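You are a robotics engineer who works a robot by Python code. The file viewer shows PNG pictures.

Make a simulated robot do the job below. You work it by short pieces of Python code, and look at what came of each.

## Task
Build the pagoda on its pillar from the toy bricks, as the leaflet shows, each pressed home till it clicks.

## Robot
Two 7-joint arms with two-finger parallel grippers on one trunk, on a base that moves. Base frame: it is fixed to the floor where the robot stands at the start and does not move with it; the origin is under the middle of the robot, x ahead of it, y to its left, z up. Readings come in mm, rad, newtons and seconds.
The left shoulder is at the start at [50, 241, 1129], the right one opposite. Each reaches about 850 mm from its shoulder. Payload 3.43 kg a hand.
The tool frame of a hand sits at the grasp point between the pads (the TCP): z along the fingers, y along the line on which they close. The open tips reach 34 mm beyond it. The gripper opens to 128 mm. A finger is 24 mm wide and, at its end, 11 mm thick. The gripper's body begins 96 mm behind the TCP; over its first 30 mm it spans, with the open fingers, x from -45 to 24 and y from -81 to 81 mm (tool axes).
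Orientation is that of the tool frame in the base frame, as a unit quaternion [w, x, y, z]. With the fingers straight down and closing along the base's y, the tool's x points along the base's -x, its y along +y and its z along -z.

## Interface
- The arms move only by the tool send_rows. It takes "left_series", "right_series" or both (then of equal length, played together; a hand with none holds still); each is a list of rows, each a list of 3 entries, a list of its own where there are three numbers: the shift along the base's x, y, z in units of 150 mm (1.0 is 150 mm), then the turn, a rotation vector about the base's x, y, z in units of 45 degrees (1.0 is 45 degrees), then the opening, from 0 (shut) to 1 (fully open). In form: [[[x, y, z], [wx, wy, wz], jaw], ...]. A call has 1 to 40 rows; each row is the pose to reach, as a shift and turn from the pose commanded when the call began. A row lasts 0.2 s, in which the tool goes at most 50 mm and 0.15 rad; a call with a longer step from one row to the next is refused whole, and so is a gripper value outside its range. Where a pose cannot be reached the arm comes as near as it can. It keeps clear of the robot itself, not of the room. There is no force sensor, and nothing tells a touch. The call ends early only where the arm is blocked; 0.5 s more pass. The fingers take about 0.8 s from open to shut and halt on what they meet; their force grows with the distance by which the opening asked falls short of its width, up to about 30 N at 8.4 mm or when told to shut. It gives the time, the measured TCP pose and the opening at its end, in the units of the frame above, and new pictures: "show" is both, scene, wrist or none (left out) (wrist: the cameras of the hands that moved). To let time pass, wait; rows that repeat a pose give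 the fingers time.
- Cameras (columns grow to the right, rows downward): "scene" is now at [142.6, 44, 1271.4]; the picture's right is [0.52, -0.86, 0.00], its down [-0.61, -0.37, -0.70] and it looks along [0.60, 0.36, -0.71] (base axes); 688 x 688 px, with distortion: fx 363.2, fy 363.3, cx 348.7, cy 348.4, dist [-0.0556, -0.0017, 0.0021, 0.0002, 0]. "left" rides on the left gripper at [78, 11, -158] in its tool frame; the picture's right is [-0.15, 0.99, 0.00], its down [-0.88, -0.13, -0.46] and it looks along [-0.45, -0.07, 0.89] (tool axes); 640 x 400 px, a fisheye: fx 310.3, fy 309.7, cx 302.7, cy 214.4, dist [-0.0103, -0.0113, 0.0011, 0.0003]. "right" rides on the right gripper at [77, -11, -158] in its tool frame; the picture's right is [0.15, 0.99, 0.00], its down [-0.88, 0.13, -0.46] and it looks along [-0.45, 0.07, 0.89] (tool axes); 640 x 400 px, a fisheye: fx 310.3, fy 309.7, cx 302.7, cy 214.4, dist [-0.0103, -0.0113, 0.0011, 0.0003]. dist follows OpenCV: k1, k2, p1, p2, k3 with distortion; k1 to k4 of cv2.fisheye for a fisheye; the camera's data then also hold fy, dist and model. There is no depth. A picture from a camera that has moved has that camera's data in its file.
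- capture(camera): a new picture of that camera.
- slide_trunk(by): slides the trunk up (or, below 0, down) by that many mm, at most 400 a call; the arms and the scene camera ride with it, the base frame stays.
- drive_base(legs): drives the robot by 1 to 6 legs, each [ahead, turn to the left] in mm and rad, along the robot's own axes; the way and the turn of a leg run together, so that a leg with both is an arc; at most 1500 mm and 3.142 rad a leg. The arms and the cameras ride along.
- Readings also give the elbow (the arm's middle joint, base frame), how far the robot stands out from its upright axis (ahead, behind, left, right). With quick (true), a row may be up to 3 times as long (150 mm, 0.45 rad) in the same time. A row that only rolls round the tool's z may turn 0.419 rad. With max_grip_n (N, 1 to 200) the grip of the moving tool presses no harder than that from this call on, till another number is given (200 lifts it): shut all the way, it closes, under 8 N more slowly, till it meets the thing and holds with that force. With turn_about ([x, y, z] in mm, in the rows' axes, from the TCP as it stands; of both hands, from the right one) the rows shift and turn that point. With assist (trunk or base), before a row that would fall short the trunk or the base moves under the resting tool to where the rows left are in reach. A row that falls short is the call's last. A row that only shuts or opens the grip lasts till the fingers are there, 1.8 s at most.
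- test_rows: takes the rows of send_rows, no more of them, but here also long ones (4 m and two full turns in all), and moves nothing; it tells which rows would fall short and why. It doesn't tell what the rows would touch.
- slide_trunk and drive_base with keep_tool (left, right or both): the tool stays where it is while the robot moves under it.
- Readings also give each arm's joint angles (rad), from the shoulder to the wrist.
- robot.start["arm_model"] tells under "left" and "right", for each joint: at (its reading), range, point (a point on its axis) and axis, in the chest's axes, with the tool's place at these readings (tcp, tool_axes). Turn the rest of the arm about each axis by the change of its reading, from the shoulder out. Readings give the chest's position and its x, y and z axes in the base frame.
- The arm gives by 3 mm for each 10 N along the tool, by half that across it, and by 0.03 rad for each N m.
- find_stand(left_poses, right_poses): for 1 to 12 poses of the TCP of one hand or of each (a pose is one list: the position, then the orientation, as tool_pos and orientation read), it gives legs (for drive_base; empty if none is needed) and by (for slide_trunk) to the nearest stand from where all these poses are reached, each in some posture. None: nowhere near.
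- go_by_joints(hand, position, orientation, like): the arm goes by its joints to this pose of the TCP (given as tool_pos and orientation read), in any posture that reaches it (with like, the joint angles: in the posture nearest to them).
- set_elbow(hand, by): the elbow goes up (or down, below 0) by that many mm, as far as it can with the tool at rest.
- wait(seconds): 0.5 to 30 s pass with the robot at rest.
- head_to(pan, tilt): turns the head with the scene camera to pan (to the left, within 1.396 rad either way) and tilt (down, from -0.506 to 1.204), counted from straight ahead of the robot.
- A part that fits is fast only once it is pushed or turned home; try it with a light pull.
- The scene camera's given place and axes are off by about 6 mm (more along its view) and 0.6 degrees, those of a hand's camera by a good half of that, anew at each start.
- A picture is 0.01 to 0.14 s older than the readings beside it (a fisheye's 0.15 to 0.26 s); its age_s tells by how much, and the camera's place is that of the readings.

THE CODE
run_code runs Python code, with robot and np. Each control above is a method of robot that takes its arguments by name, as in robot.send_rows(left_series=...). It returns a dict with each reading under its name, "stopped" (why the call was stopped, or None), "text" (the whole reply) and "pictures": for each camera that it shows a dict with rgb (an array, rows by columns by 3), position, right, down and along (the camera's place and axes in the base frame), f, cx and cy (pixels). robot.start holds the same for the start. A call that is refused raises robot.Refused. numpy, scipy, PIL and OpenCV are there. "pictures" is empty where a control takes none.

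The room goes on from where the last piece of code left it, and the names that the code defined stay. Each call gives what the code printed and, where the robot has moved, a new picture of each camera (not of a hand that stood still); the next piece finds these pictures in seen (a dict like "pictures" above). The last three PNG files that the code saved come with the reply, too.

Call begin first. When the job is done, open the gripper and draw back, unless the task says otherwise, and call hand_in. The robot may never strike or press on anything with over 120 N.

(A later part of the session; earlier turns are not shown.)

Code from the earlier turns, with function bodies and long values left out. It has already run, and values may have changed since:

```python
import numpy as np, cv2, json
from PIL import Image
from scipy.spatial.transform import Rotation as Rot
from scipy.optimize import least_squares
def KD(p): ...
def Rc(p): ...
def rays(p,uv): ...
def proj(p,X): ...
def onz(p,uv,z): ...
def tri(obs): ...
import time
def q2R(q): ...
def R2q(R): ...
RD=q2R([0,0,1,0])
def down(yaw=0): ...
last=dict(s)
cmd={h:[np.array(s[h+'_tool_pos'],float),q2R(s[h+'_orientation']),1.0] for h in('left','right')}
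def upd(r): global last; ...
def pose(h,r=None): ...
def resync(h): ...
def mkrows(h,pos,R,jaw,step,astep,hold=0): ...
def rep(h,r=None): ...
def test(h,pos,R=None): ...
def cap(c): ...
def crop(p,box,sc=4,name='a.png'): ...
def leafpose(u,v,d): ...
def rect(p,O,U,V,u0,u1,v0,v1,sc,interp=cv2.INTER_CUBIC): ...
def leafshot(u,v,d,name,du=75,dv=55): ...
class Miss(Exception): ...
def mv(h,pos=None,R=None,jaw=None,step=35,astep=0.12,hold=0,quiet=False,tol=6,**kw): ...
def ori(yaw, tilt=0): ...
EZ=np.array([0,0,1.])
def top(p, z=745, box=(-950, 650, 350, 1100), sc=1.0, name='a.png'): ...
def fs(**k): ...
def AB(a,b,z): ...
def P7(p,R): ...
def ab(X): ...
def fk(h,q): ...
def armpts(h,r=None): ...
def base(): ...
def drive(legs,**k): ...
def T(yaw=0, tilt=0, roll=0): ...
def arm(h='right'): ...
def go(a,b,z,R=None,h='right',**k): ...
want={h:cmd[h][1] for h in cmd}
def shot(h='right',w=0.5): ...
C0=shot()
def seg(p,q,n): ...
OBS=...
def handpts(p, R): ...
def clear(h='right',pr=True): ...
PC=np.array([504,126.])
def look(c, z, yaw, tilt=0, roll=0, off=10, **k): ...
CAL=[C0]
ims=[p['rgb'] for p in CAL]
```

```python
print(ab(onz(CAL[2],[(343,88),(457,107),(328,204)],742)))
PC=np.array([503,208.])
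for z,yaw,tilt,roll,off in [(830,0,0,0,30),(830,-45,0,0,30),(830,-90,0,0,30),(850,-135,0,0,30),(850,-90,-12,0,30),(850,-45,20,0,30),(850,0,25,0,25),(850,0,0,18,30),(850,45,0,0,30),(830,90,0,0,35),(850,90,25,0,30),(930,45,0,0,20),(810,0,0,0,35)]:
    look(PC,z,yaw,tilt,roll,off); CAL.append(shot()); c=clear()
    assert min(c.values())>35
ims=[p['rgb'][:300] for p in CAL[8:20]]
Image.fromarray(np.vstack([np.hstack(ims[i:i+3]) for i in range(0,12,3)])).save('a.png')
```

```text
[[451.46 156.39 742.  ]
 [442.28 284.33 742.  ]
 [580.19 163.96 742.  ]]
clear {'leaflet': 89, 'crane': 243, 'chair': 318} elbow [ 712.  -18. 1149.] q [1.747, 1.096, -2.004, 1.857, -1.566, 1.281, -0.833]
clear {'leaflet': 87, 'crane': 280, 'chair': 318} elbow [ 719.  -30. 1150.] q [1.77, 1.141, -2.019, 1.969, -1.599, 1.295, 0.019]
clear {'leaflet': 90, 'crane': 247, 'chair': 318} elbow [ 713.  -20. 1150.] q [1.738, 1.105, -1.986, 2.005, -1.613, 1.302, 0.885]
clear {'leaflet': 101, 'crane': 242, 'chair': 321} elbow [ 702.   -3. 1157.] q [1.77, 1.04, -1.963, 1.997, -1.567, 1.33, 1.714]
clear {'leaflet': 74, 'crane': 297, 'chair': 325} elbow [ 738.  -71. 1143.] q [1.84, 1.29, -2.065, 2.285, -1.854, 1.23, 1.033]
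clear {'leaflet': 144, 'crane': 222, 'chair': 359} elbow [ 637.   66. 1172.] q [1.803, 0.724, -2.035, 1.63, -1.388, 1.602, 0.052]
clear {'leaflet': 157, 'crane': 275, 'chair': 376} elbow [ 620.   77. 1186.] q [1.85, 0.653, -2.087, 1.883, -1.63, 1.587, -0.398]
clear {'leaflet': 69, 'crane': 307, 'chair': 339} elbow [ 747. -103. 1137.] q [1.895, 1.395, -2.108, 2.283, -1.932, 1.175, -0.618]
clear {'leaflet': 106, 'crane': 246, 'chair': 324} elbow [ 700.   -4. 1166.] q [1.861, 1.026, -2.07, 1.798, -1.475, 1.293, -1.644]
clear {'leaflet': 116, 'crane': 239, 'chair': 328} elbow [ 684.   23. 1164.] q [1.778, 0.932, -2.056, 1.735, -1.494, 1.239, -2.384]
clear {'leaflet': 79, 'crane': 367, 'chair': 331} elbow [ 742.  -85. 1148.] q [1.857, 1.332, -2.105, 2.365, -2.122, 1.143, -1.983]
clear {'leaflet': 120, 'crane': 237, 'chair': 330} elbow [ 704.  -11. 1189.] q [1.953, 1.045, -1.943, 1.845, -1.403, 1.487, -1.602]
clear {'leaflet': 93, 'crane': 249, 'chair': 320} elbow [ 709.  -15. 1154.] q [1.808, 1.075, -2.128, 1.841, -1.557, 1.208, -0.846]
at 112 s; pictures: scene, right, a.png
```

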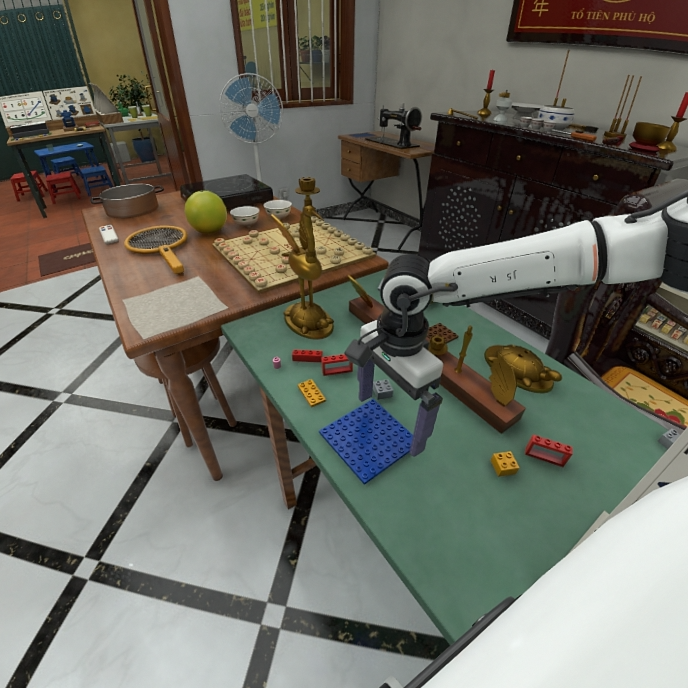

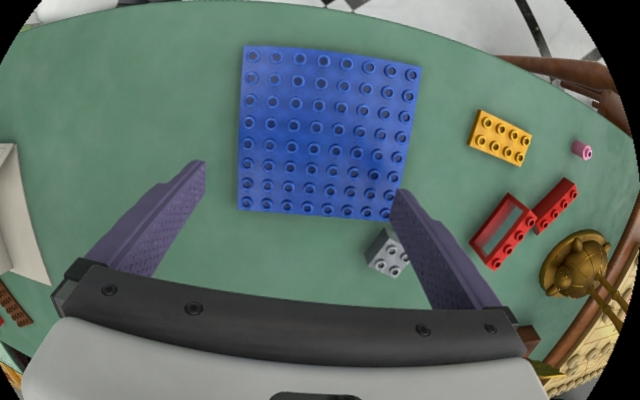

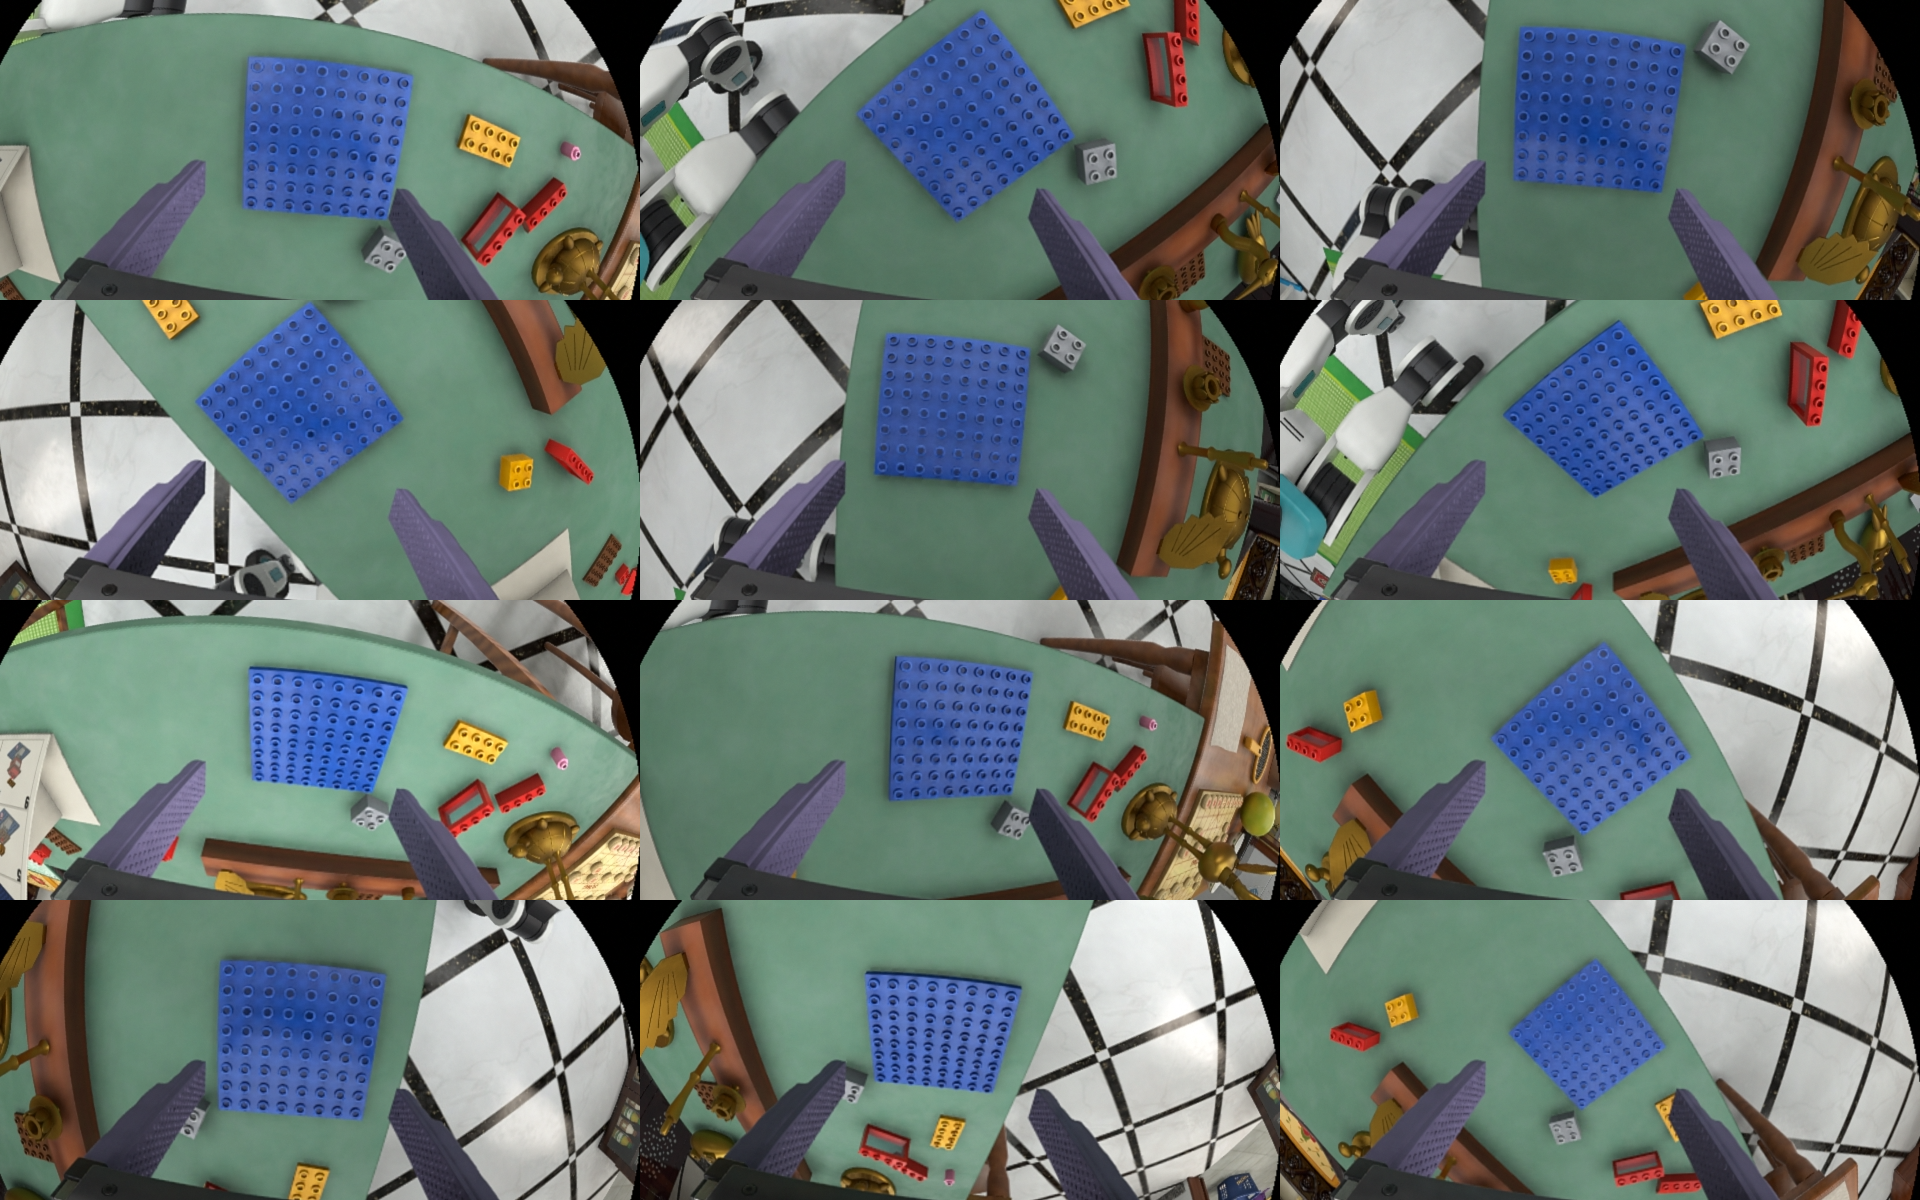

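```python
from scipy.spatial import ConvexHull
from scipy.ndimage import map_coordinates, gaussian_filter1d
def poly_edges(V):
    V=np.array(V,float);H=ConvexHull(V);E={}
    for sim,eq in zip(H.simplices,H.equations):
        for i in range(3):
            k=tuple(sorted((sim[i],sim[(i+1)%3])));E.setdefault(k,[]).append(eq[:3])
    return [(V[k[0]],V[k[1]],n[0],n[1]) for k,n in E.items() if n[0]@n[1]<0.9999]
def boxV(sx,sy,h): return np.array([[x*sx/2,y*sy/2,z] for x in(-1,1) for y in(-1,1) for z in(0,h)],float)
def objT(a,b,z,yaw): return Rot.from_euler('z',15+yaw,degrees=True),AB(a,b,z)
def sil(E,R,t,cam,sp=2.0,mg=2.0,inner=False):
    c=R.inv().apply(cam['position']-t);Ps=[];Ts=[];Ns=[];ids=[]
    for i,(p,q,n1,n2) in enumerate(E):
        f1=n1@(c-p)>0;f2=n2@(c-p)>0
        if (f1!=f2) or (inner and f1 and f2):
            L=np.linalg.norm(q-p)
            if L<2*mg+0.5: continue
            for u in np.linspace(mg,L-mg,max(2,int((L-2*mg)/sp)+1)):
                Ps.append(p+(q-p)*u/L);Ts.append((q-p)/L);Ns.append(n1+n2);ids.append(i)
    return np.array(Ps),np.array(Ts),np.array(Ns),np.array(ids)
def imgnormals(cam,R,t,P,Tn,N):
    u=proj(cam,R.apply(P)+t);tu=proj(cam,R.apply(P+0.2*Tn)+t)-u;tu/=np.linalg.norm(tu,axis=1)[:,None]
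    n=np.c_[tu[:,1],-tu[:,0]];o=proj(cam,R.apply(P+0.2*N)+t)-u
    n*=np.sign((n*o).sum(1))[:,None];return u,n
def edgefind(ch,u,n,rng,sgn=-1):
    ss=np.arange(-rng-3,rng+3.01,0.25);X=u[:,None,:]+ss[None,:,None]*n[:,None,:]
    pr=map_coordinates(ch,[X[...,1],X[...,0]],order=1,mode='nearest')
    g=gaussian_filter1d(pr,2.5,axis=1,order=1)*4;g=np.abs(g) if sgn==0 else g*sgn
    gg=g.copy();gg[:,np.abs(ss)>rng]=-1e9;i=gg.argmax(1);k=np.arange(len(u))
    a,b,c=g[k,i-1],g[k,i],g[k,i+1];d=np.clip(0.5*(a-c)/np.where(np.abs(a-2*b+c)>1e-9,a-2*b+c,-1),-1,1)
    sl=ss[i]+d*0.25;ok=(b>=a)&(b>=c)
    e=u+sl[:,None]*n
    ok&=(e[:,0]>4)&(e[:,0]<ch.shape[1]-5)&(e[:,1]>4)&(e[:,1]<ch.shape[0]-5)
    return e,b,pr[k,i-10],pr[k,i+10],ok
def chan(p,w): return p['rgb'].astype(float)@np.array(w,float)
def camfix(p,he,src='cam'):
    # he: rotvec(3, cam frame), shift(3, cam frame)
    q=dict(p);R=Rc(p);R2=R@Rot.from_rotvec(he[:3]).as_matrix()
    q['position']=p['position']+R@he[3:6];q['right'],q['down'],q['along']=R2.T;return q
for p in CAL[:8]:
    print(p['tR'].inv().apply(p['position']-p['tp']),np.degrees((p['tR'].inv()*Rot.from_matrix(Rc(p))*(CAL[0]['tR'].inv()*Rot.from_matrix(Rc(CAL[0]))).inv()).as_rotvec()))
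PE=poly_edges(boxV(127.8,127.8,6.4))
def blue_meas(cam,R,t,rng):
    P,Tn,N,ids=sil(PE,R,t,cam,3,3);u,n=imgnormals(cam,R,t,P,Tn,N)
    e,g,vi,vo,ok=edgefind(chan(cam,[0,-1,1]),u,n,rng)
    ok&=(vi>25)&(vo<-5)&(g>8)
    rg=chan(cam,[1,-1,0]);ok&=map_coordinates(rg,(e-2.5*n).T[::-1],order=1)<-3
    return P[ok],e[ok],n[ok]
def pnp(cam,R,t,meas,rngs=(10,4,2,2),prior=0.02):
    for rng in rngs:
        P,e,n=meas(cam,R,t,rng)
        f=lambda x:np.r_[((proj(cam,(Rot.from_rotvec(x[:3]/100)*R).apply(P)+t+x[3:])-e)*n).sum(1),x*prior]
        o=least_squares(f,np.zeros(6),loss='soft_l1',f_scale=0.3);R=Rot.from_rotvec(o.x[:3]/100)*R;t=t+o.x[3:]
    return R,t,np.std(o.fun[:-6]),(P,e,n)
MEAS=[]
for p in CAL[1:]:
    R,t,sd,m=pnp(p,*objT(511,224,738,3.7),blue_meas);MEAS.append(m)
    print(ab(t+R.apply([0,0,6.4])),(Rot.from_euler('z',-15,degrees=True)*R).as_euler('xyz',degrees=True),round(sd,2),len(m[0]))
```

```text
[  76.29  -12.58 -158.54] [0. 0. 0.]
[  76.11  -11.93 -157.2 ] [-0.1  -0.27  0.13]
[  77.49  -11.67 -155.6 ] [-0.1  -0.21  0.04]
[  78.01  -12.93 -155.97] [-0.05 -0.23 -0.01]
[  77.82  -11.83 -158.75] [-0.07 -0.2   0.07]
[  78.57  -12.78 -159.04] [-0.13 -0.03  0.11]
[  78.69  -10.73 -157.35] [ 0.11 -0.09  0.02]
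[  76.61  -11.94 -158.43] [ 0.17 -0.03  0.05]
[508.11 223.22 746.58] [ 0.14 -0.8   2.7 ] 0.11 50
[510.99 223.3  744.95] [-0.38 -0.1   3.3 ] 0.09 146
[512.16 224.12 745.82] [-0.8  -0.37  3.14] 0.16 147
[511.89 225.83 747.97] [-0.54 -0.6   3.16] 0.19 164
[511.21 225.57 747.19] [-0.05 -0.6   3.08] 0.27 141
[511.25 222.76 746.1 ] [-0.18 -0.13  3.18] 0.19 149
[510.58 222.38 745.48] [-0.74 -0.    3.43] 0.12 143
[509.33 224.06 747.51] [-0.38  0.2   3.21] 0.1 154
[509.23 222.43 746.49] [-0.31  0.16  3.34] 0.1 164
[506.32 222.58 747.25] [-0.02  0.2   3.3 ] 0.1 164
[506.   224.32 746.83] [0.23 0.45 3.25] 0.11 162
[507.09 222.1  745.28] [-0.09  0.32  3.21] 0.1 164
[508.74 223.34 746.55] [-0.29  0.46  3.01] 0.13 164
[510.75 221.37 747.61] [-0.27  0.06  3.04] 0.22 162
[511.01 222.63 745.79] [-0.58 -0.19  3.08] 0.13 164
[510.42 222.88 747.4 ] [-0.28 -0.35  3.14] 0.09 164
[511.24 224.81 747.92] [ 0.14 -0.5   3.11] 0.1 164
[511.23 225.27 746.31] [-0.27 -0.3   3.02] 0.26 161
[512.4  223.49 747.68] [-0.2  -0.55  3.17] 0.09 164
[510.19 222.85 746.76] [-0.28 -0.12  3.23] 0.11 154
at 112 s; pictures: none, as the robot has not moved
```

```python
Rn=Rc({'right':[0.1475,0.989,0],'down':[-0.880,0.131,-0.456],'along':[-0.451,0.067,0.890]})
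def setcam(p,R,pos):
    q=dict(p);q['position']=pos;q['right'],q['down'],q['along']=R.T;return q
def ba(src,sp=0.7,sr=0.1,fit_size=True):
    n=len(MEAS)
    def cams(x):
        out=[]
        for i,p in enumerate(CAL[1:]):
            d=x[13+6*i:19+6*i]
            if src=='tool': tR,tp=p['tR'],p['tp']
            else:
                tR=Rot.from_matrix(Rc(p)@Rn.T);tp=p['position']-tR.apply([77,-11,-158])
            tR=Rot.from_rotvec(np.radians(d[:3]))*tR;tp=tp+d[3:]
            out.append(setcam(p,(tR*Rot.from_rotvec(np.radians(x[:3]))).as_matrix()@Rn,tp+tR.apply(np.array([77,-11,-158])+x[3:6])))
        return out
    def f(x):
        R,t=objT(*x[6:10]);res=[]
        for c,(P,e,nn) in zip(cams(x),MEAS):
            Q=P*[x[10]/127.8,x[10]/127.8,x[11]/6.4]
            r=(((proj(c,R.apply(Q)+t)-e)*nn).sum(1)+x[12])/0.3
            res.append(np.sign(r)*np.sqrt(2*(np.sqrt(1+r*r)-1)))
        d=x[13:].reshape(-1,6)
        return np.concatenate(res+[(d[:,:3]/sr).ravel(),(d[:,3:]/sp).ravel(),[(x[10]-127.8)/(5 if fit_size else 0.01),x[12]/0.3]])
    x0=np.r_[np.zeros(6),510,223,740,3.2,127.8,6.4,0,np.zeros(6*n)]
    o=least_squares(f,x0,method='lm');x=o.x;d=x[13:].reshape(-1,6)
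    sd=np.sqrt(np.diag(np.linalg.inv(o.jac.T@o.jac)))
    print(src,'he',x[:6],'plate',x[6:13],'\n sd',sd[:13],'\n pose resid',d.std(0),o.cost);return x
t0=time.time();xa=ba('tool');xb=ba('cam');print(time.time()-t0)
print(np.c_[xa[13:].reshape(-1,6),xb[13:].reshape(-1,6)])
```

```text
tool he [-0.39  0.08 -0.18  0.84 -0.09 -0.13] plate [508.31 224.62 743.98   3.39 126.92   4.4    0.23] 
 sd [0.04 0.05 0.14 0.35 0.34 1.24 0.22 0.25 0.8  0.14 0.61 0.22 0.15] 
 pose resid [0.07 0.08 0.08 1.07 0.58 0.51] 352.44625821393686
cam he [-0.41  0.12 -0.19  0.36 -0.04  2.93] plate [508.92 224.12 740.7    3.39 126.97   4.45   0.15] 
 sd [0.04 0.05 0.14 0.35 0.34 1.24 0.22 0.25 0.81 0.14 0.61 0.22 0.15] 
 pose resid [0.06 0.07 0.08 0.75 0.62 0.61] 333.9825271232464
22.787792205810547
[[ 0.01 -0.09  0.21  3.64  1.19 -0.38  0.01 -0.07  0.26  2.47  0.81 -0.27]
 [-0.06 -0.   -0.04 -0.61 -0.44 -0.5  -0.05 -0.02 -0.07 -0.22 -0.78  0.9 ]
 [ 0.15  0.04  0.08 -0.27 -0.78 -0.62  0.13  0.05  0.01 -0.8  -0.06  0.69]
 [ 0.16  0.16  0.01 -0.91  0.16  0.38  0.1   0.11  0.02 -0.67 -0.06 -0.81]
 [-0.16  0.01 -0.07  0.28 -0.93 -0.11 -0.2  -0.03 -0.07  0.34 -0.03 -0.73]
 [-0.07  0.1  -0.04 -1.07  0.59 -0.92 -0.01  0.09 -0.06 -0.32  0.32 -0.16]
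 [-0.05  0.05 -0.02 -0.77 -0.75  0.63  0.03  0.02 -0.08 -0.18  0.44  0.24]
 [ 0.05 -0.1  -0.08 -0.59 -0.12 -0.09 -0.03 -0.15 -0.01  1.   -1.34 -0.42]
 [-0.   -0.06 -0.07  0.28 -0.28  0.71 -0.02  0.03 -0.13 -0.63 -0.49  0.39]
 [-0.09  0.03 -0.02  0.23 -0.11 -0.42 -0.04  0.02 -0.09  0.65  0.71 -0.28]
 [-0.01 -0.04 -0.14  0.95  0.16 -0.36  0.02 -0.04 -0.05  0.62  0.58  0.13]
 [ 0.01  0.1  -0.05 -1.51  0.28  0.23  0.04  0.03  0.06 -0.11  0.49  1.25]
 [ 0.   -0.03  0.08 -0.68 -0.01 -0.27 -0.02 -0.09  0.02 -0.25 -1.07  0.32]
 [-0.07  0.23  0.03  1.19  0.2   0.23 -0.01  0.16  0.02 -0.43  0.63 -0.45]
 [ 0.02  0.04  0.13  0.36 -0.37  0.08 -0.03  0.01  0.04 -0.62 -0.66  0.15]
 [-0.03  0.03 -0.01 -0.73 -0.71  0.16  0.05 -0.01  0.05  0.5   0.85 -0.42]
 [ 0.03 -0.03  0.08  0.29  0.44  0.08 -0.01  0.03  0.07 -0.56  0.31 -0.82]
 [-0.04  0.02 -0.07 -0.44 -0.17  0.09 -0.01 -0.    0.01 -0.22 -0.04  0.92]
 [ 0.08  0.03 -0.04  0.25  1.18 -0.3  -0.03  0.05  0.01 -0.46 -0.28 -0.86]
 [-0.02 -0.05  0.03  0.1   0.49  1.38 -0.04 -0.02 -0.03 -0.08 -0.33  0.22]]
at 112 s; pictures: none, as the robot has not moved
```

```python
def go(a,b,z,R=None,h='right',**k):
    return mv(h,AB(a,b,z),R,**k)
HE={'right':(np.array([-0.40,0.10,-0.185]),np.array([0.6,-0.07,1.3]))}
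CT=np.array([77,-11,-158.])
def toolcam(p,tR,tp):
    r,d=HE['right'];return setcam(p,(tR*Rot.from_rotvec(np.radians(r))).as_matrix()@Rn,tp+tR.apply(CT+d))
def fused(p):
    cR=Rot.from_matrix(Rc(p)@Rn.T);cp=p['position']-cR.apply(CT)
    return Rot.from_quat([cR.as_quat(),p['tR'].as_quat()]).mean(),(cp+p['tp'])/2
go(540,224,820,T(3.4),quiet=True)
ST=[]
seq=[(540,224,820),(541,224,820),(541,225,820),(540,224,819),(540,224,817),(540,224,820),(540,124,820),(540,300,820),(540,224,820),(490,224,850),(580,224,850),(540,224,980),(540,224,900),(540,224,820)]
for x in seq:
    go(*x,quiet=True);p=shot();p['cmd']=(cmd['right'][0].copy(),cmd['right'][1]);ST.append(p)
PE=poly_edges(boxV(126.95,126.95,4.45))
def handfromplate(p,plate,meas=blue_meas,sr=0.06,rngs=(6,3,2,2),init=None):
    tR0,tp0=init or fused(p);R,t=objT(*plate);x=np.zeros(6)
    mk=lambda x:toolcam(p,Rot.from_rotvec(np.radians(x[:3]))*tR0,tp0+x[3:])
    for rng in rngs:
        P,e,n=meas(mk(x),R,t,rng);W=R.apply(P)+t
        f=lambda x:np.r_[(((proj(mk(x),W)-e)*n).sum(1)+0.18)/0.3,x[:2]/sr,x[2]/1,x[3:]/5]
        o=least_squares(f,x,loss='soft_l1');x=o.x
    return Rot.from_rotvec(np.radians(x[:3]))*tR0,tp0+x[3:],np.std(o.fun[:-6])*0.3,len(P)
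PL=[508.6,224.4,742.3,3.39]
for p in ST:
    tR,tp,sd,n=handfromplate(p,PL);fR,fp=fused(p);c,cR=p['cmd']
    print(ab(c),'vis-cmd',ab(tp-c),'read-cmd',ab(fp-c),'rot vis',ab(np.degrees((tR*cR.inv()).as_rotvec())),'rot read',ab(np.degrees((fR*cR.inv()).as_rotvec())),round(sd,2),n)
```

```text
[540. 224. 820.] vis-cmd [ 0.43  1.51 -0.48] read-cmd [ 1.45  1.34 -0.2 ] rot vis [ 0.19 -0.07  0.23] rot read [ 0.2  -0.03  0.28] 0.1 164
[541. 224. 820.] vis-cmd [ 1.48  1.89 -0.48] read-cmd [ 1.56  1.55 -0.25] rot vis [ 0.22 -0.09  0.24] rot read [ 0.24 -0.06  0.3 ] 0.1 164
[541. 225. 820.] vis-cmd [ 2.14  1.81 -0.42] read-cmd [ 2.61  1.87 -1.11] rot vis [ 0.17 -0.07  0.23] rot read [ 0.19 -0.02  0.27] 0.11 164
[540. 224. 819.] vis-cmd [ 2.31  1.8  -0.49] read-cmd [ 2.27  1.8  -0.7 ] rot vis [ 0.22 -0.1   0.24] rot read [ 0.23 -0.06  0.25] 0.1 164
[540. 224. 817.] vis-cmd [ 2.49  1.94 -0.5 ] read-cmd [ 3.06  2.64 -0.9 ] rot vis [ 0.16 -0.09  0.22] rot read [ 0.17 -0.04  0.29] 0.12 164
[540. 224. 820.] vis-cmd [ 1.58  2.33 -0.47] read-cmd [ 2.19  3.45 -1.1 ] rot vis [ 0.19 -0.12  0.22] rot read [ 0.21 -0.07  0.31] 0.11 164
[540. 124. 820.] vis-cmd [2.32 1.57 1.41] read-cmd [3.09 1.88 1.89] rot vis [ 0.2  -0.08  0.21] rot read [ 0.23 -0.05  0.3 ] 0.13 142
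[540. 300. 820.] vis-cmd [ 1.72  0.91 -2.05] read-cmd [ 1.95  1.82 -1.97] rot vis [ 0.18 -0.05  0.24] rot read [ 0.21 -0.06  0.3 ] 0.09 148
[540. 224. 820.] vis-cmd [ 1.44  2.2  -1.73] read-cmd [ 0.59  2.08 -2.23] rot vis [ 0.25 -0.11  0.22] rot read [ 0.26 -0.09  0.28] 0.11 164
[490. 224. 850.] vis-cmd [1.74 1.72 1.03] read-cmd [1.69 1.31 1.39] rot vis [ 0.19 -0.15  0.27] rot read [ 0.21 -0.08  0.23] 0.11 164
[580. 224. 850.] vis-cmd [ 2.36  2.25 -0.55] read-cmd [ 2.77  2.61 -1.21] rot vis [ 0.19 -0.13  0.26] rot read [ 0.19 -0.12  0.24] 0.09 139
[540. 224. 980.] vis-cmd [3.61 2.67 0.82] read-cmd [3.75 3.78 0.51] rot vis [ 0.2  -0.1   0.24] rot read [ 0.2  -0.09  0.26] 0.09 164
[540. 224. 900.] vis-cmd [3.07 1.48 0.06] read-cmd [4.32 1.05 0.18] rot vis [ 0.14 -0.13  0.25] rot read [ 0.15 -0.12  0.23] 0.1 164
[540. 224. 820.] vis-cmd [ 3.54  2.13 -0.15] read-cmd [ 4.07  2.27 -0.53] rot vis [ 0.16 -0.16  0.26] rot read [ 0.18 -0.14  0.24] 0.11 164
at 132 s; pictures: scene, right
```

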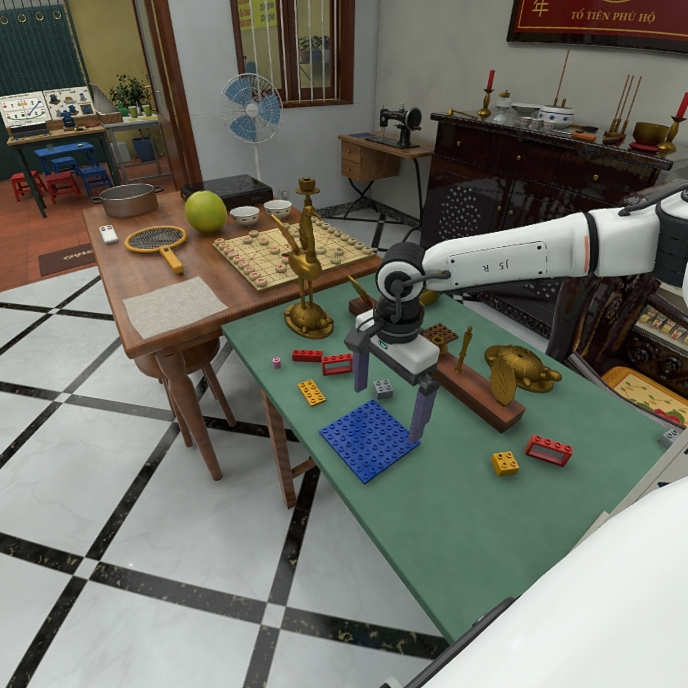

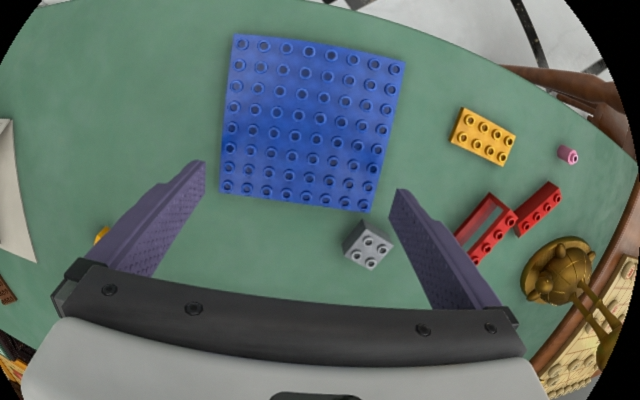

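```python
def vis(p):
    tR,tp,sd,n=handfromplate(p,PL);c,cR=cmd['right'][:2]
    print('%.1f'%last['clock'],'vis-cmd',ab(tp-c),'read-cmd',ab(fused(p)[1]-c),'rot',ab(np.degrees((tR*cR.inv()).as_rotvec())),'chest',ab(last['chest position']),last['robot x, y, heading'],last['right_joint angles'])
for i in range(6): vis(shot(w=1.0))
print('zero moves')
for i in range(6): mv('right',quiet=True); vis(shot())
print('z moves')
for z in (819,818,817,816,815,814): go(540,224,z,quiet=True); vis(shot())
```

```text
133.3 vis-cmd [3.63 2.18 0.22] read-cmd [ 4.19  2.33 -0.43] rot [ 0.17 -0.17  0.23] chest [ 202.94 -220.13 1126.1 ] [250.6, -160.3, 1.83] [1.813, 1.049, -2.11, 1.775, -1.52, 1.225, -0.956]
134.3 vis-cmd [3.59 2.15 0.18] read-cmd [ 4.08  2.31 -0.43] rot [ 0.17 -0.16  0.24] chest [ 202.94 -220.13 1126.1 ] [250.6, -160.3, 1.83] [1.813, 1.049, -2.11, 1.775, -1.52, 1.225, -0.956]
135.3 vis-cmd [3.58 2.15 0.19] read-cmd [ 4.08  2.31 -0.43] rot [ 0.17 -0.17  0.24] chest [ 202.94 -220.13 1126.1 ] [250.6, -160.3, 1.83] [1.813, 1.049, -2.11, 1.775, -1.52, 1.225, -0.956]
136.3 vis-cmd [3.6  2.15 0.18] read-cmd [ 4.13  2.3  -0.43] rot [ 0.17 -0.16  0.24] chest [ 202.94 -220.13 1126.1 ] [250.6, -160.3, 1.83] [1.813, 1.049, -2.11, 1.775, -1.52, 1.225, -0.956]
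137.3 vis-cmd [3.6  2.15 0.19] read-cmd [ 4.14  2.3  -0.43] rot [ 0.18 -0.17  0.24] chest [ 202.94 -220.13 1126.1 ] [250.6, -160.3, 1.83] [1.813, 1.049, -2.11, 1.775, -1.52, 1.225, -0.956]
138.3 vis-cmd [3.61 2.15 0.16] read-cmd [ 4.13  2.3  -0.43] rot [ 0.17 -0.16  0.24] chest [ 202.94 -220.13 1126.1 ] [250.6, -160.3, 1.83] [1.813, 1.049, -2.11, 1.775, -1.52, 1.225, -0.956]
zero moves
139.0 vis-cmd [3.61 2.14 0.18] read-cmd [ 4.13  2.3  -0.43] rot [ 0.18 -0.15  0.24] chest [ 202.94 -220.13 1126.1 ] [250.6, -160.3, 1.83] [1.813, 1.049, -2.11, 1.775, -1.52, 1.225, -0.956]
139.8 vis-cmd [3.61 2.16 0.19] read-cmd [ 4.13  2.3  -0.43] rot [ 0.17 -0.16  0.24] chest [ 202.94 -220.13 1126.1 ] [250.6, -160.3, 1.83] [1.813, 1.049, -2.11, 1.775, -1.52, 1.225, -0.956]
140.6 vis-cmd [3.59 2.16 0.19] read-cmd [ 4.13  2.3  -0.43] rot [ 0.17 -0.16  0.24] chest [ 202.94 -220.13 1126.1 ] [250.6, -160.3, 1.83] [1.813, 1.049, -2.11, 1.775, -1.52, 1.225, -0.956]
141.4 vis-cmd [3.59 2.15 0.17] read-cmd [ 4.08  2.31 -0.43] rot [ 0.17 -0.17  0.23] chest [ 202.94 -220.13 1126.1 ] [250.6, -160.3, 1.83] [1.813, 1.049, -2.11, 1.775, -1.52, 1.225, -0.956]
142.2 vis-cmd [3.6  2.15 0.21] read-cmd [ 4.13  2.3  -0.43] rot [ 0.18 -0.17  0.25] chest [ 202.94 -220.13 1126.1 ] [250.6, -160.3, 1.83] [1.813, 1.049, -2.11, 1.775, -1.52, 1.225, -0.956]
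143.0 vis-cmd [3.58 2.15 0.18] read-cmd [ 4.08  2.31 -0.43] rot [ 0.18 -0.16  0.24] chest [ 202.94 -220.13 1126.1 ] [250.6, -160.3, 1.83] [1.813, 1.049, -2.11, 1.775, -1.52, 1.225, -0.956]
z moves
143.8 vis-cmd [3.6  2.15 1.19] read-cmd [4.13 2.3  0.57] rot [ 0.18 -0.17  0.24] chest [ 202.94 -220.13 1126.1 ] [250.6, -160.3, 1.83] [1.813, 1.049, -2.11, 1.775, -1.52, 1.225, -0.956]
144.9 vis-cmd [3.55 2.08 0.65] read-cmd [ 4.2   2.21 -0.01] rot [ 0.19 -0.14  0.24] chest [ 202.94 -220.13 1126.1 ] [250.6, -160.3, 1.83] [1.81, 1.049, -2.11, 1.773, -1.522, 1.222, -0.956]
145.7 vis-cmd [2.02 1.86 0.65] read-cmd [2.02 1.63 0.49] rot [ 0.17 -0.17  0.24] chest [ 202.94 -220.13 1126.1 ] [250.6, -160.3, 1.83] [1.806, 1.045, -2.11, 1.775, -1.524, 1.22, -0.951]
146.8 vis-cmd [2.09 1.89 0.15] read-cmd [2.42 1.7  0.47] rot [ 0.18 -0.15  0.22] chest [ 202.94 -220.13 1126.1 ] [250.6, -160.3, 1.83] [1.803, 1.045, -2.11, 1.775, -1.525, 1.216, -0.949]
147.6 vis-cmd [1.87 2.04 0.13] read-cmd [ 1.99  2.28 -0.17] rot [ 0.19 -0.14  0.23] chest [ 202.94 -220.13 1126.1 ] [250.6, -160.3, 1.83] [1.801, 1.04, -2.11, 1.772, -1.525, 1.215, -0.949]
148.7 vis-cmd [ 1.98  1.88 -0.41] read-cmd [ 2.07  1.18 -0.93] rot [ 0.18 -0.15  0.24] chest [ 202.94 -220.13 1126.1 ] [250.6, -160.3, 1.83] [1.798, 1.044, -2.112, 1.772, -1.529, 1.211, -0.949]
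at 149 s; pictures: scene, right
```

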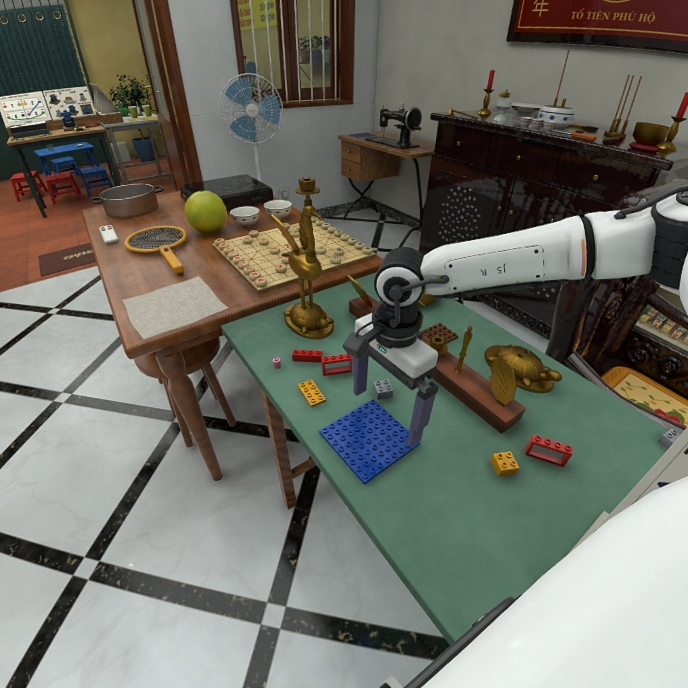

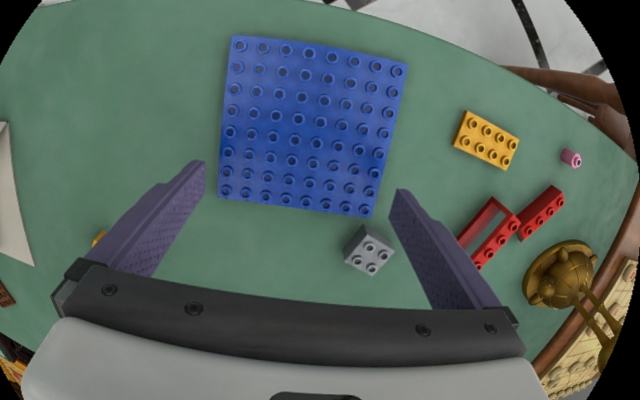

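```python
def refcam(p,plate=None):
    tR,tp,sd,n=handfromplate(p,plate or PL);q=toolcam(p,tR,tp);q['vR'],q['vp']=tR,tp;return q
RC=[refcam(p) for p in CAL[8:]+ST[-5:]]
def zoom(cam,c,half=32,sc=8,lines=None):
    u=proj(cam,c)[0];x0,y0=int(u[0])-half,int(u[1])-half
    M=np.array([[sc,0,-(x0-0.5)*sc-0.5],[0,sc,-(y0-0.5)*sc-0.5]],float)
    im=cv2.warpAffine(cam['rgb'],M,(2*half*sc,2*half*sc),flags=cv2.INTER_CUBIC)
    for W,col in (lines or []):
        for q in proj(cam,W): cv2.circle(im,tuple(int(round(v*8)) for v in M@[q[0],q[1],1]),10,col,-1,cv2.LINE_AA,3)
    return im
def tile(ims,nc,name='a.png'):
    ims=list(ims)
    while len(ims)%nc: ims.append(np.zeros_like(ims[0]))
    Image.fromarray(np.vstack([np.hstack(ims[i:i+nc]) for i in range(0,len(ims),nc)])).save(name)
g=AB(599,297,755)
tile([zoom(RC[i],g,36,6) for i in (1,2,4,5,6,8,12,13)],4)
```

```text
at 149 s; pictures: a.png
```

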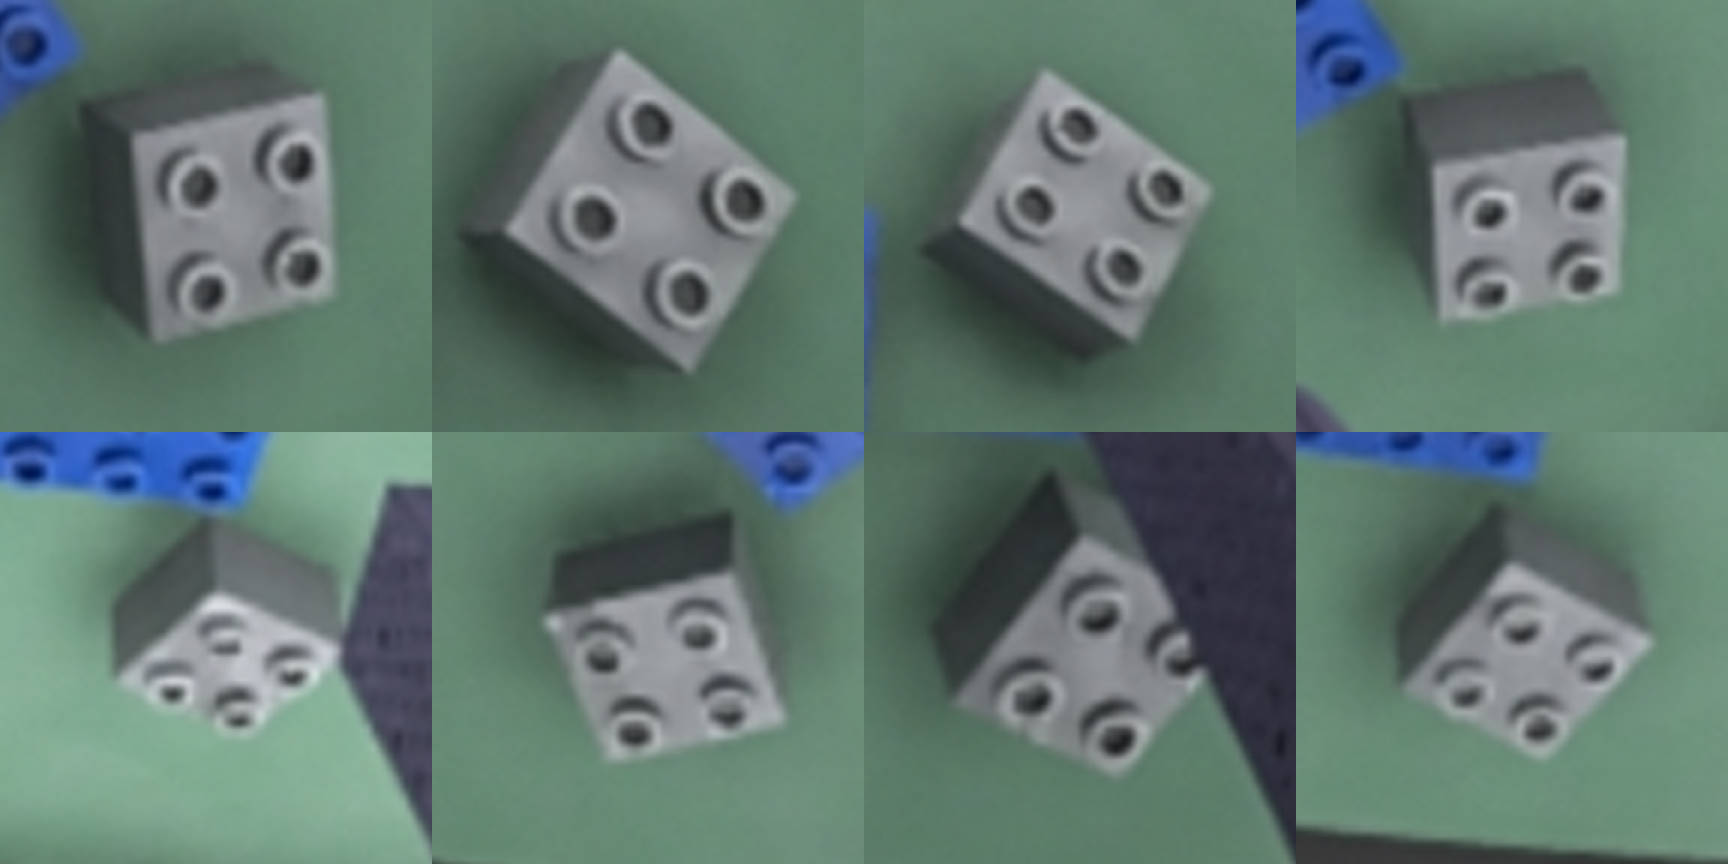

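```python
DIM=dict(p=15.9,gap=0.25,H=19.2,h=6.4,sh=4.0,ro=4.7,ri=3.1,lip=4.0,bh=4.45)
def model(kind,D=None):
    D=D or DIM;p=D['p'];g=D['gap']
    def grid(nx,ny,z,x0=0): return np.array([[x0+(i-(nx-1)/2)*p,(j-(ny-1)/2)*p,z] for i in range(nx) for j in range(ny)])
    if kind in('b22','p44','p46','p24','win','base','b14'):
        nx,ny,h={'b22':(2,2,D['H']),'p44':(4,4,D['h']),'p46':(4,6,D['h']),'p24':(2,4,D['h']),'win':(1,4,2*D['H']),'base':(8,8,D['bh']),'b14':(1,4,D['H'])}[kind]
        V=boxV(nx*p-g,ny*p-g,h);S=grid(nx,ny,h)
    elif kind in('s32','s24'):   # falls toward -x
        nx,ny={'s32':(3,2),'s24':(2,4)}[kind];X=(nx*p-g)/2;Y=(ny*p-g)/2;h=D['H']
        V=np.array([[x,y,z] for y in(-Y,Y) for x,z in[(-X,0),(X,0),(X,h),(X-p+g/2,h),(-X,D['lip'])]]);S=grid(1,ny,h,(nx-1)*p/2)
    elif kind=='cyl':
        h=D['H'];an=np.arange(24)*np.pi/12;rr=(p-g)/2
        V=np.array([[rr*np.cos(t),rr*np.sin(t),z] for t in an for z in(0,h)]);S=grid(1,1,h)
    return dict(V=V,E=poly_edges(V),S=S,h=h,kind=kind,D=D)
def feats(M,R,t,cam,sp=1.5,rings=True,inner=True):
    D=M['D'];c=R.inv().apply(cam['position']-t)
    if M['kind']=='cyl':
        rr=(D['p']-D['gap'])/2;an=np.arange(32)*np.pi/16;N=np.c_[np.cos(an),np.sin(an),0*an];Tn=np.c_[-N[:,1],N[:,0],0*an]
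        fr=(N@c-rr)>0.25*np.hypot(c[0],c[1]);a0=np.arctan2(c[1],c[0]);da=np.arccos(min(1,rr/np.hypot(c[0],c[1])))
        P=[N*rr+[0,0,M['h']],N[fr]*rr];TT=[Tn,Tn[fr]];NN=[N,N[fr]]
        for sg in(-1,1):
            n=np.array([np.cos(a0+sg*da),np.sin(a0+sg*da),0]);zz=np.arange(2,M['h']-1,1.5)
            P.append(n*rr+zz[:,None]*EZ);TT.append(np.tile(EZ,(len(zz),1)));NN.append(np.tile(n,(len(zz),1)))
        P,Tn,N=np.vstack(P),np.vstack(TT),np.vstack(NN);ty=np.zeros(len(P),int)
    else:
        P,Tn,N,ids=sil(M['E'],R,t,cam,sp,1.5,inner);ty=np.zeros(len(P),int)
        for i,(p,q,n1,n2) in enumerate(M['E']):   # drop edges of faces seen edge-on
            v=c-p;v=v/np.linalg.norm(v);f1,f2=n1@v,n2@v
            if f1>0 and f2>0: ty[ids==i]=2
            if 0<f1<0.12 or 0<f2<0.12: ty[ids==i]=-1
    # hidden by studs
    for S in M['S']:
        for hh in np.linspace(0,D['sh'],4):
            lam=(S[2]+hh-P[:,2])/(c[2]-P[:,2]);Q=P+(c-P)*lam[:,None]
            ty[(lam>=0)&(np.hypot(*(Q-S)[:,:2].T)<D['ro']+1.0)]=-1
    if rings:
        an=np.arange(12)*np.pi/6;n=np.c_[np.cos(an),np.sin(an),0*an];tt=np.c_[-n[:,1],n[:,0],0*an]
        for S in M['S']:
            P=np.vstack([P,S+[0,0,D['sh']]+n*D['ri']]);Tn=np.vstack([Tn,tt]);N=np.vstack([N,n]);ty=np.r_[ty,[1]*12]
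    k=ty>=0;return P[k],Tn[k],N[k],ty[k]
def rayboxhit(o,Q,lo,hi):
    d=Q-o;d=np.where(np.abs(d)<1e-9,1e-9,d);t1=(lo-o)/d;t2=(hi-o)/d
    tn=np.minimum(t1,t2).max(1);tf=np.maximum(t1,t2).min(1);return (tn<tf)&(tn<1)&(tf>0)
def fingermask(cam,W,mg=1.5):
    if 'vR' not in cam or cam.get('w') is None: return np.zeros(len(W),bool)
    Q=cam['vR'].inv().apply(W-cam['vp']);o=cam['vR'].inv().apply(cam['position']-cam['vp']);w=cam['w']/2;m=np.zeros(len(W),bool)
    for sg in(1,-1):
        f=np.array([1,sg,1])
        m|=rayboxhit(o*f,Q*f,np.array([-12-mg,w-mg,-100]),np.array([12+mg,w+12+mg,34+mg]))
        m|=rayboxhit(o*f,Q*f,np.array([-12-mg,w-mg,-100]),np.array([12+mg,w+20+mg,5]))
    m|=rayboxhit(o,Q,np.array([-45,-110,-160]),np.array([26,110,-94]))
    return m
def prep(cam):
    if 'ycc' not in cam:
        f=cam['rgb'].astype(float);R_,G,B=f[...,0],f[...,1],f[...,2]
        cam['ycc']=[0.3*R_+0.59*G+0.11*B,1.2*(R_-G),1.0*(B-G)]
    return cam['ycc']
def edgefind2(cam,u,n,rng,ring):
    ss=np.arange(-rng-3,rng+3.01,0.25);X=u[:,None,:]+ss[None,:,None]*n[:,None,:]
    G=[gaussian_filter1d(map_coordinates(ch,[X[...,1],X[...,0]],order=1,mode='nearest'),2.0,axis=1,order=1)*4 for ch in prep(cam)]
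    g=np.sqrt(sum(x*x for x in G));g=np.where(ring[:,None],G[0],g)
    gg=g*np.exp(-0.5*(ss/(rng*1.2))**2);gg[:,np.abs(ss)>rng]=-1e9;i=gg.argmax(1);k=np.arange(len(u))
    for _ in range(2): i=i+(g[k,i+1]>g[k,i]).astype(int)-((g[k,i-1]>g[k,i])&(g[k,i+1]<=g[k,i])).astype(int)
    a,b,c=g[k,i-1],g[k,i],g[k,i+1];den=a-2*b+c;d=np.clip(0.5*(a-c)/np.where(np.abs(den)>1e-9,den,-1),-1,1)
    e=u+(ss[i]+d*0.25)[:,None]*n;H_,W_=cam['rgb'].shape[:2]
    ok=(b>=a)&(b>=c)&(b>4)&(e[:,0]>3)&(e[:,0]<W_-4)&(e[:,1]>3)&(e[:,1]<H_-4)
    return e,b,ok
def measure(M,R,t,cam,rng,occ=None,**k):
    P,Tn,N,ty=feats(M,R,t,cam,**k);W=R.apply(P)+t;keep=~fingermask(cam,W)
    if occ: keep&=~occ(cam,W)
    P,Tn,N,ty=P[keep],Tn[keep],N[keep],ty[keep]
    u,n=imgnormals(cam,R,t,P,Tn,N);e,g,ok=edgefind2(cam,u,n,rng,ty==1)
    w=np.minimum(1,g/12)*np.where(ty==1,0.7,1)
    return P[ok],e[ok],n[ok],w[ok],ty[ok]
def fitobj(M,cams,x0,free=(1,1,0,1,0,0),rngs=(6,4,2.5,1.5,1.5),prior=None,pr=True,**k):
    # x: a,b,z,yaw,roll(about a),pitch(about b)
    x=np.r_[x0,np.zeros(6-len(x0))].astype(float);fr=np.array(free,bool);xi=x.copy()
    pri=np.array(prior if prior is not None else [20,20,5,30,2,2],float)
    for rng in rngs:
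        R,t=objT6(x);ms=[measure(M,R,t,c,rng,**k) for c in cams]
        def f(y):
            z=x.copy();z[fr]=y;R,t=objT6(z)
            return np.concatenate([((proj(c,R.apply(m[0])+t)-m[1])*m[2]).sum(1)*m[3]/0.3 for c,m in zip(cams,ms) if len(m[0])]+[((z-xi)/pri)[fr]])
        o=least_squares(f,x[fr],loss='cauchy' if rng<3 else 'soft_l1');x[fr]=o.x
    if pr: print(M['kind'],x,'mad %.2f'%(np.median(np.abs(o.fun))*0.3),'n',len(o.fun))
    return x
def objT6(x): return Rot.from_euler('z',15,degrees=True)*Rot.from_euler('xy',[x[4],x[5]],degrees=True)*Rot.from_euler('z',x[3],degrees=True),AB(*x[:3])
def over(M,x,cam,half=36,sc=6):
    R,t=objT6(np.r_[x,np.zeros(6-len(x))]);P,_,_,ty=feats(M,R,t,cam);W=R.apply(P)+t;W=W[~fingermask(cam,W)]
    return zoom(cam,t+EZ*M['h']/2,half,sc,[(W,(255,255,0))] if len(W) else None)
cams=[RC[i] for i in (1,2,4,5,6,8,12,13)]
print(ab(onz(RC[13],[(364,222),(393,243),(372,269),(346,250)],761.5)))
M=model('b22');g1=fitobj(M,cams,[598,296,742.3,35],free=(1,1,1,1,0,0),rngs=(8,6,4,2.5,1.5,1.5))
tile([over(M,g1,c) for c in cams],4)
```

```text
[[533.96 295.36 761.5 ]
 [550.34 331.26 761.5 ]
 [584.39 320.79 761.5 ]
 [567.02 287.58 761.5 ]]
b22 [597.52 298.25 739.96  69.64   0.     0.  ] mad 0.15 n 1417
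at 149 s; pictures: a.png
```

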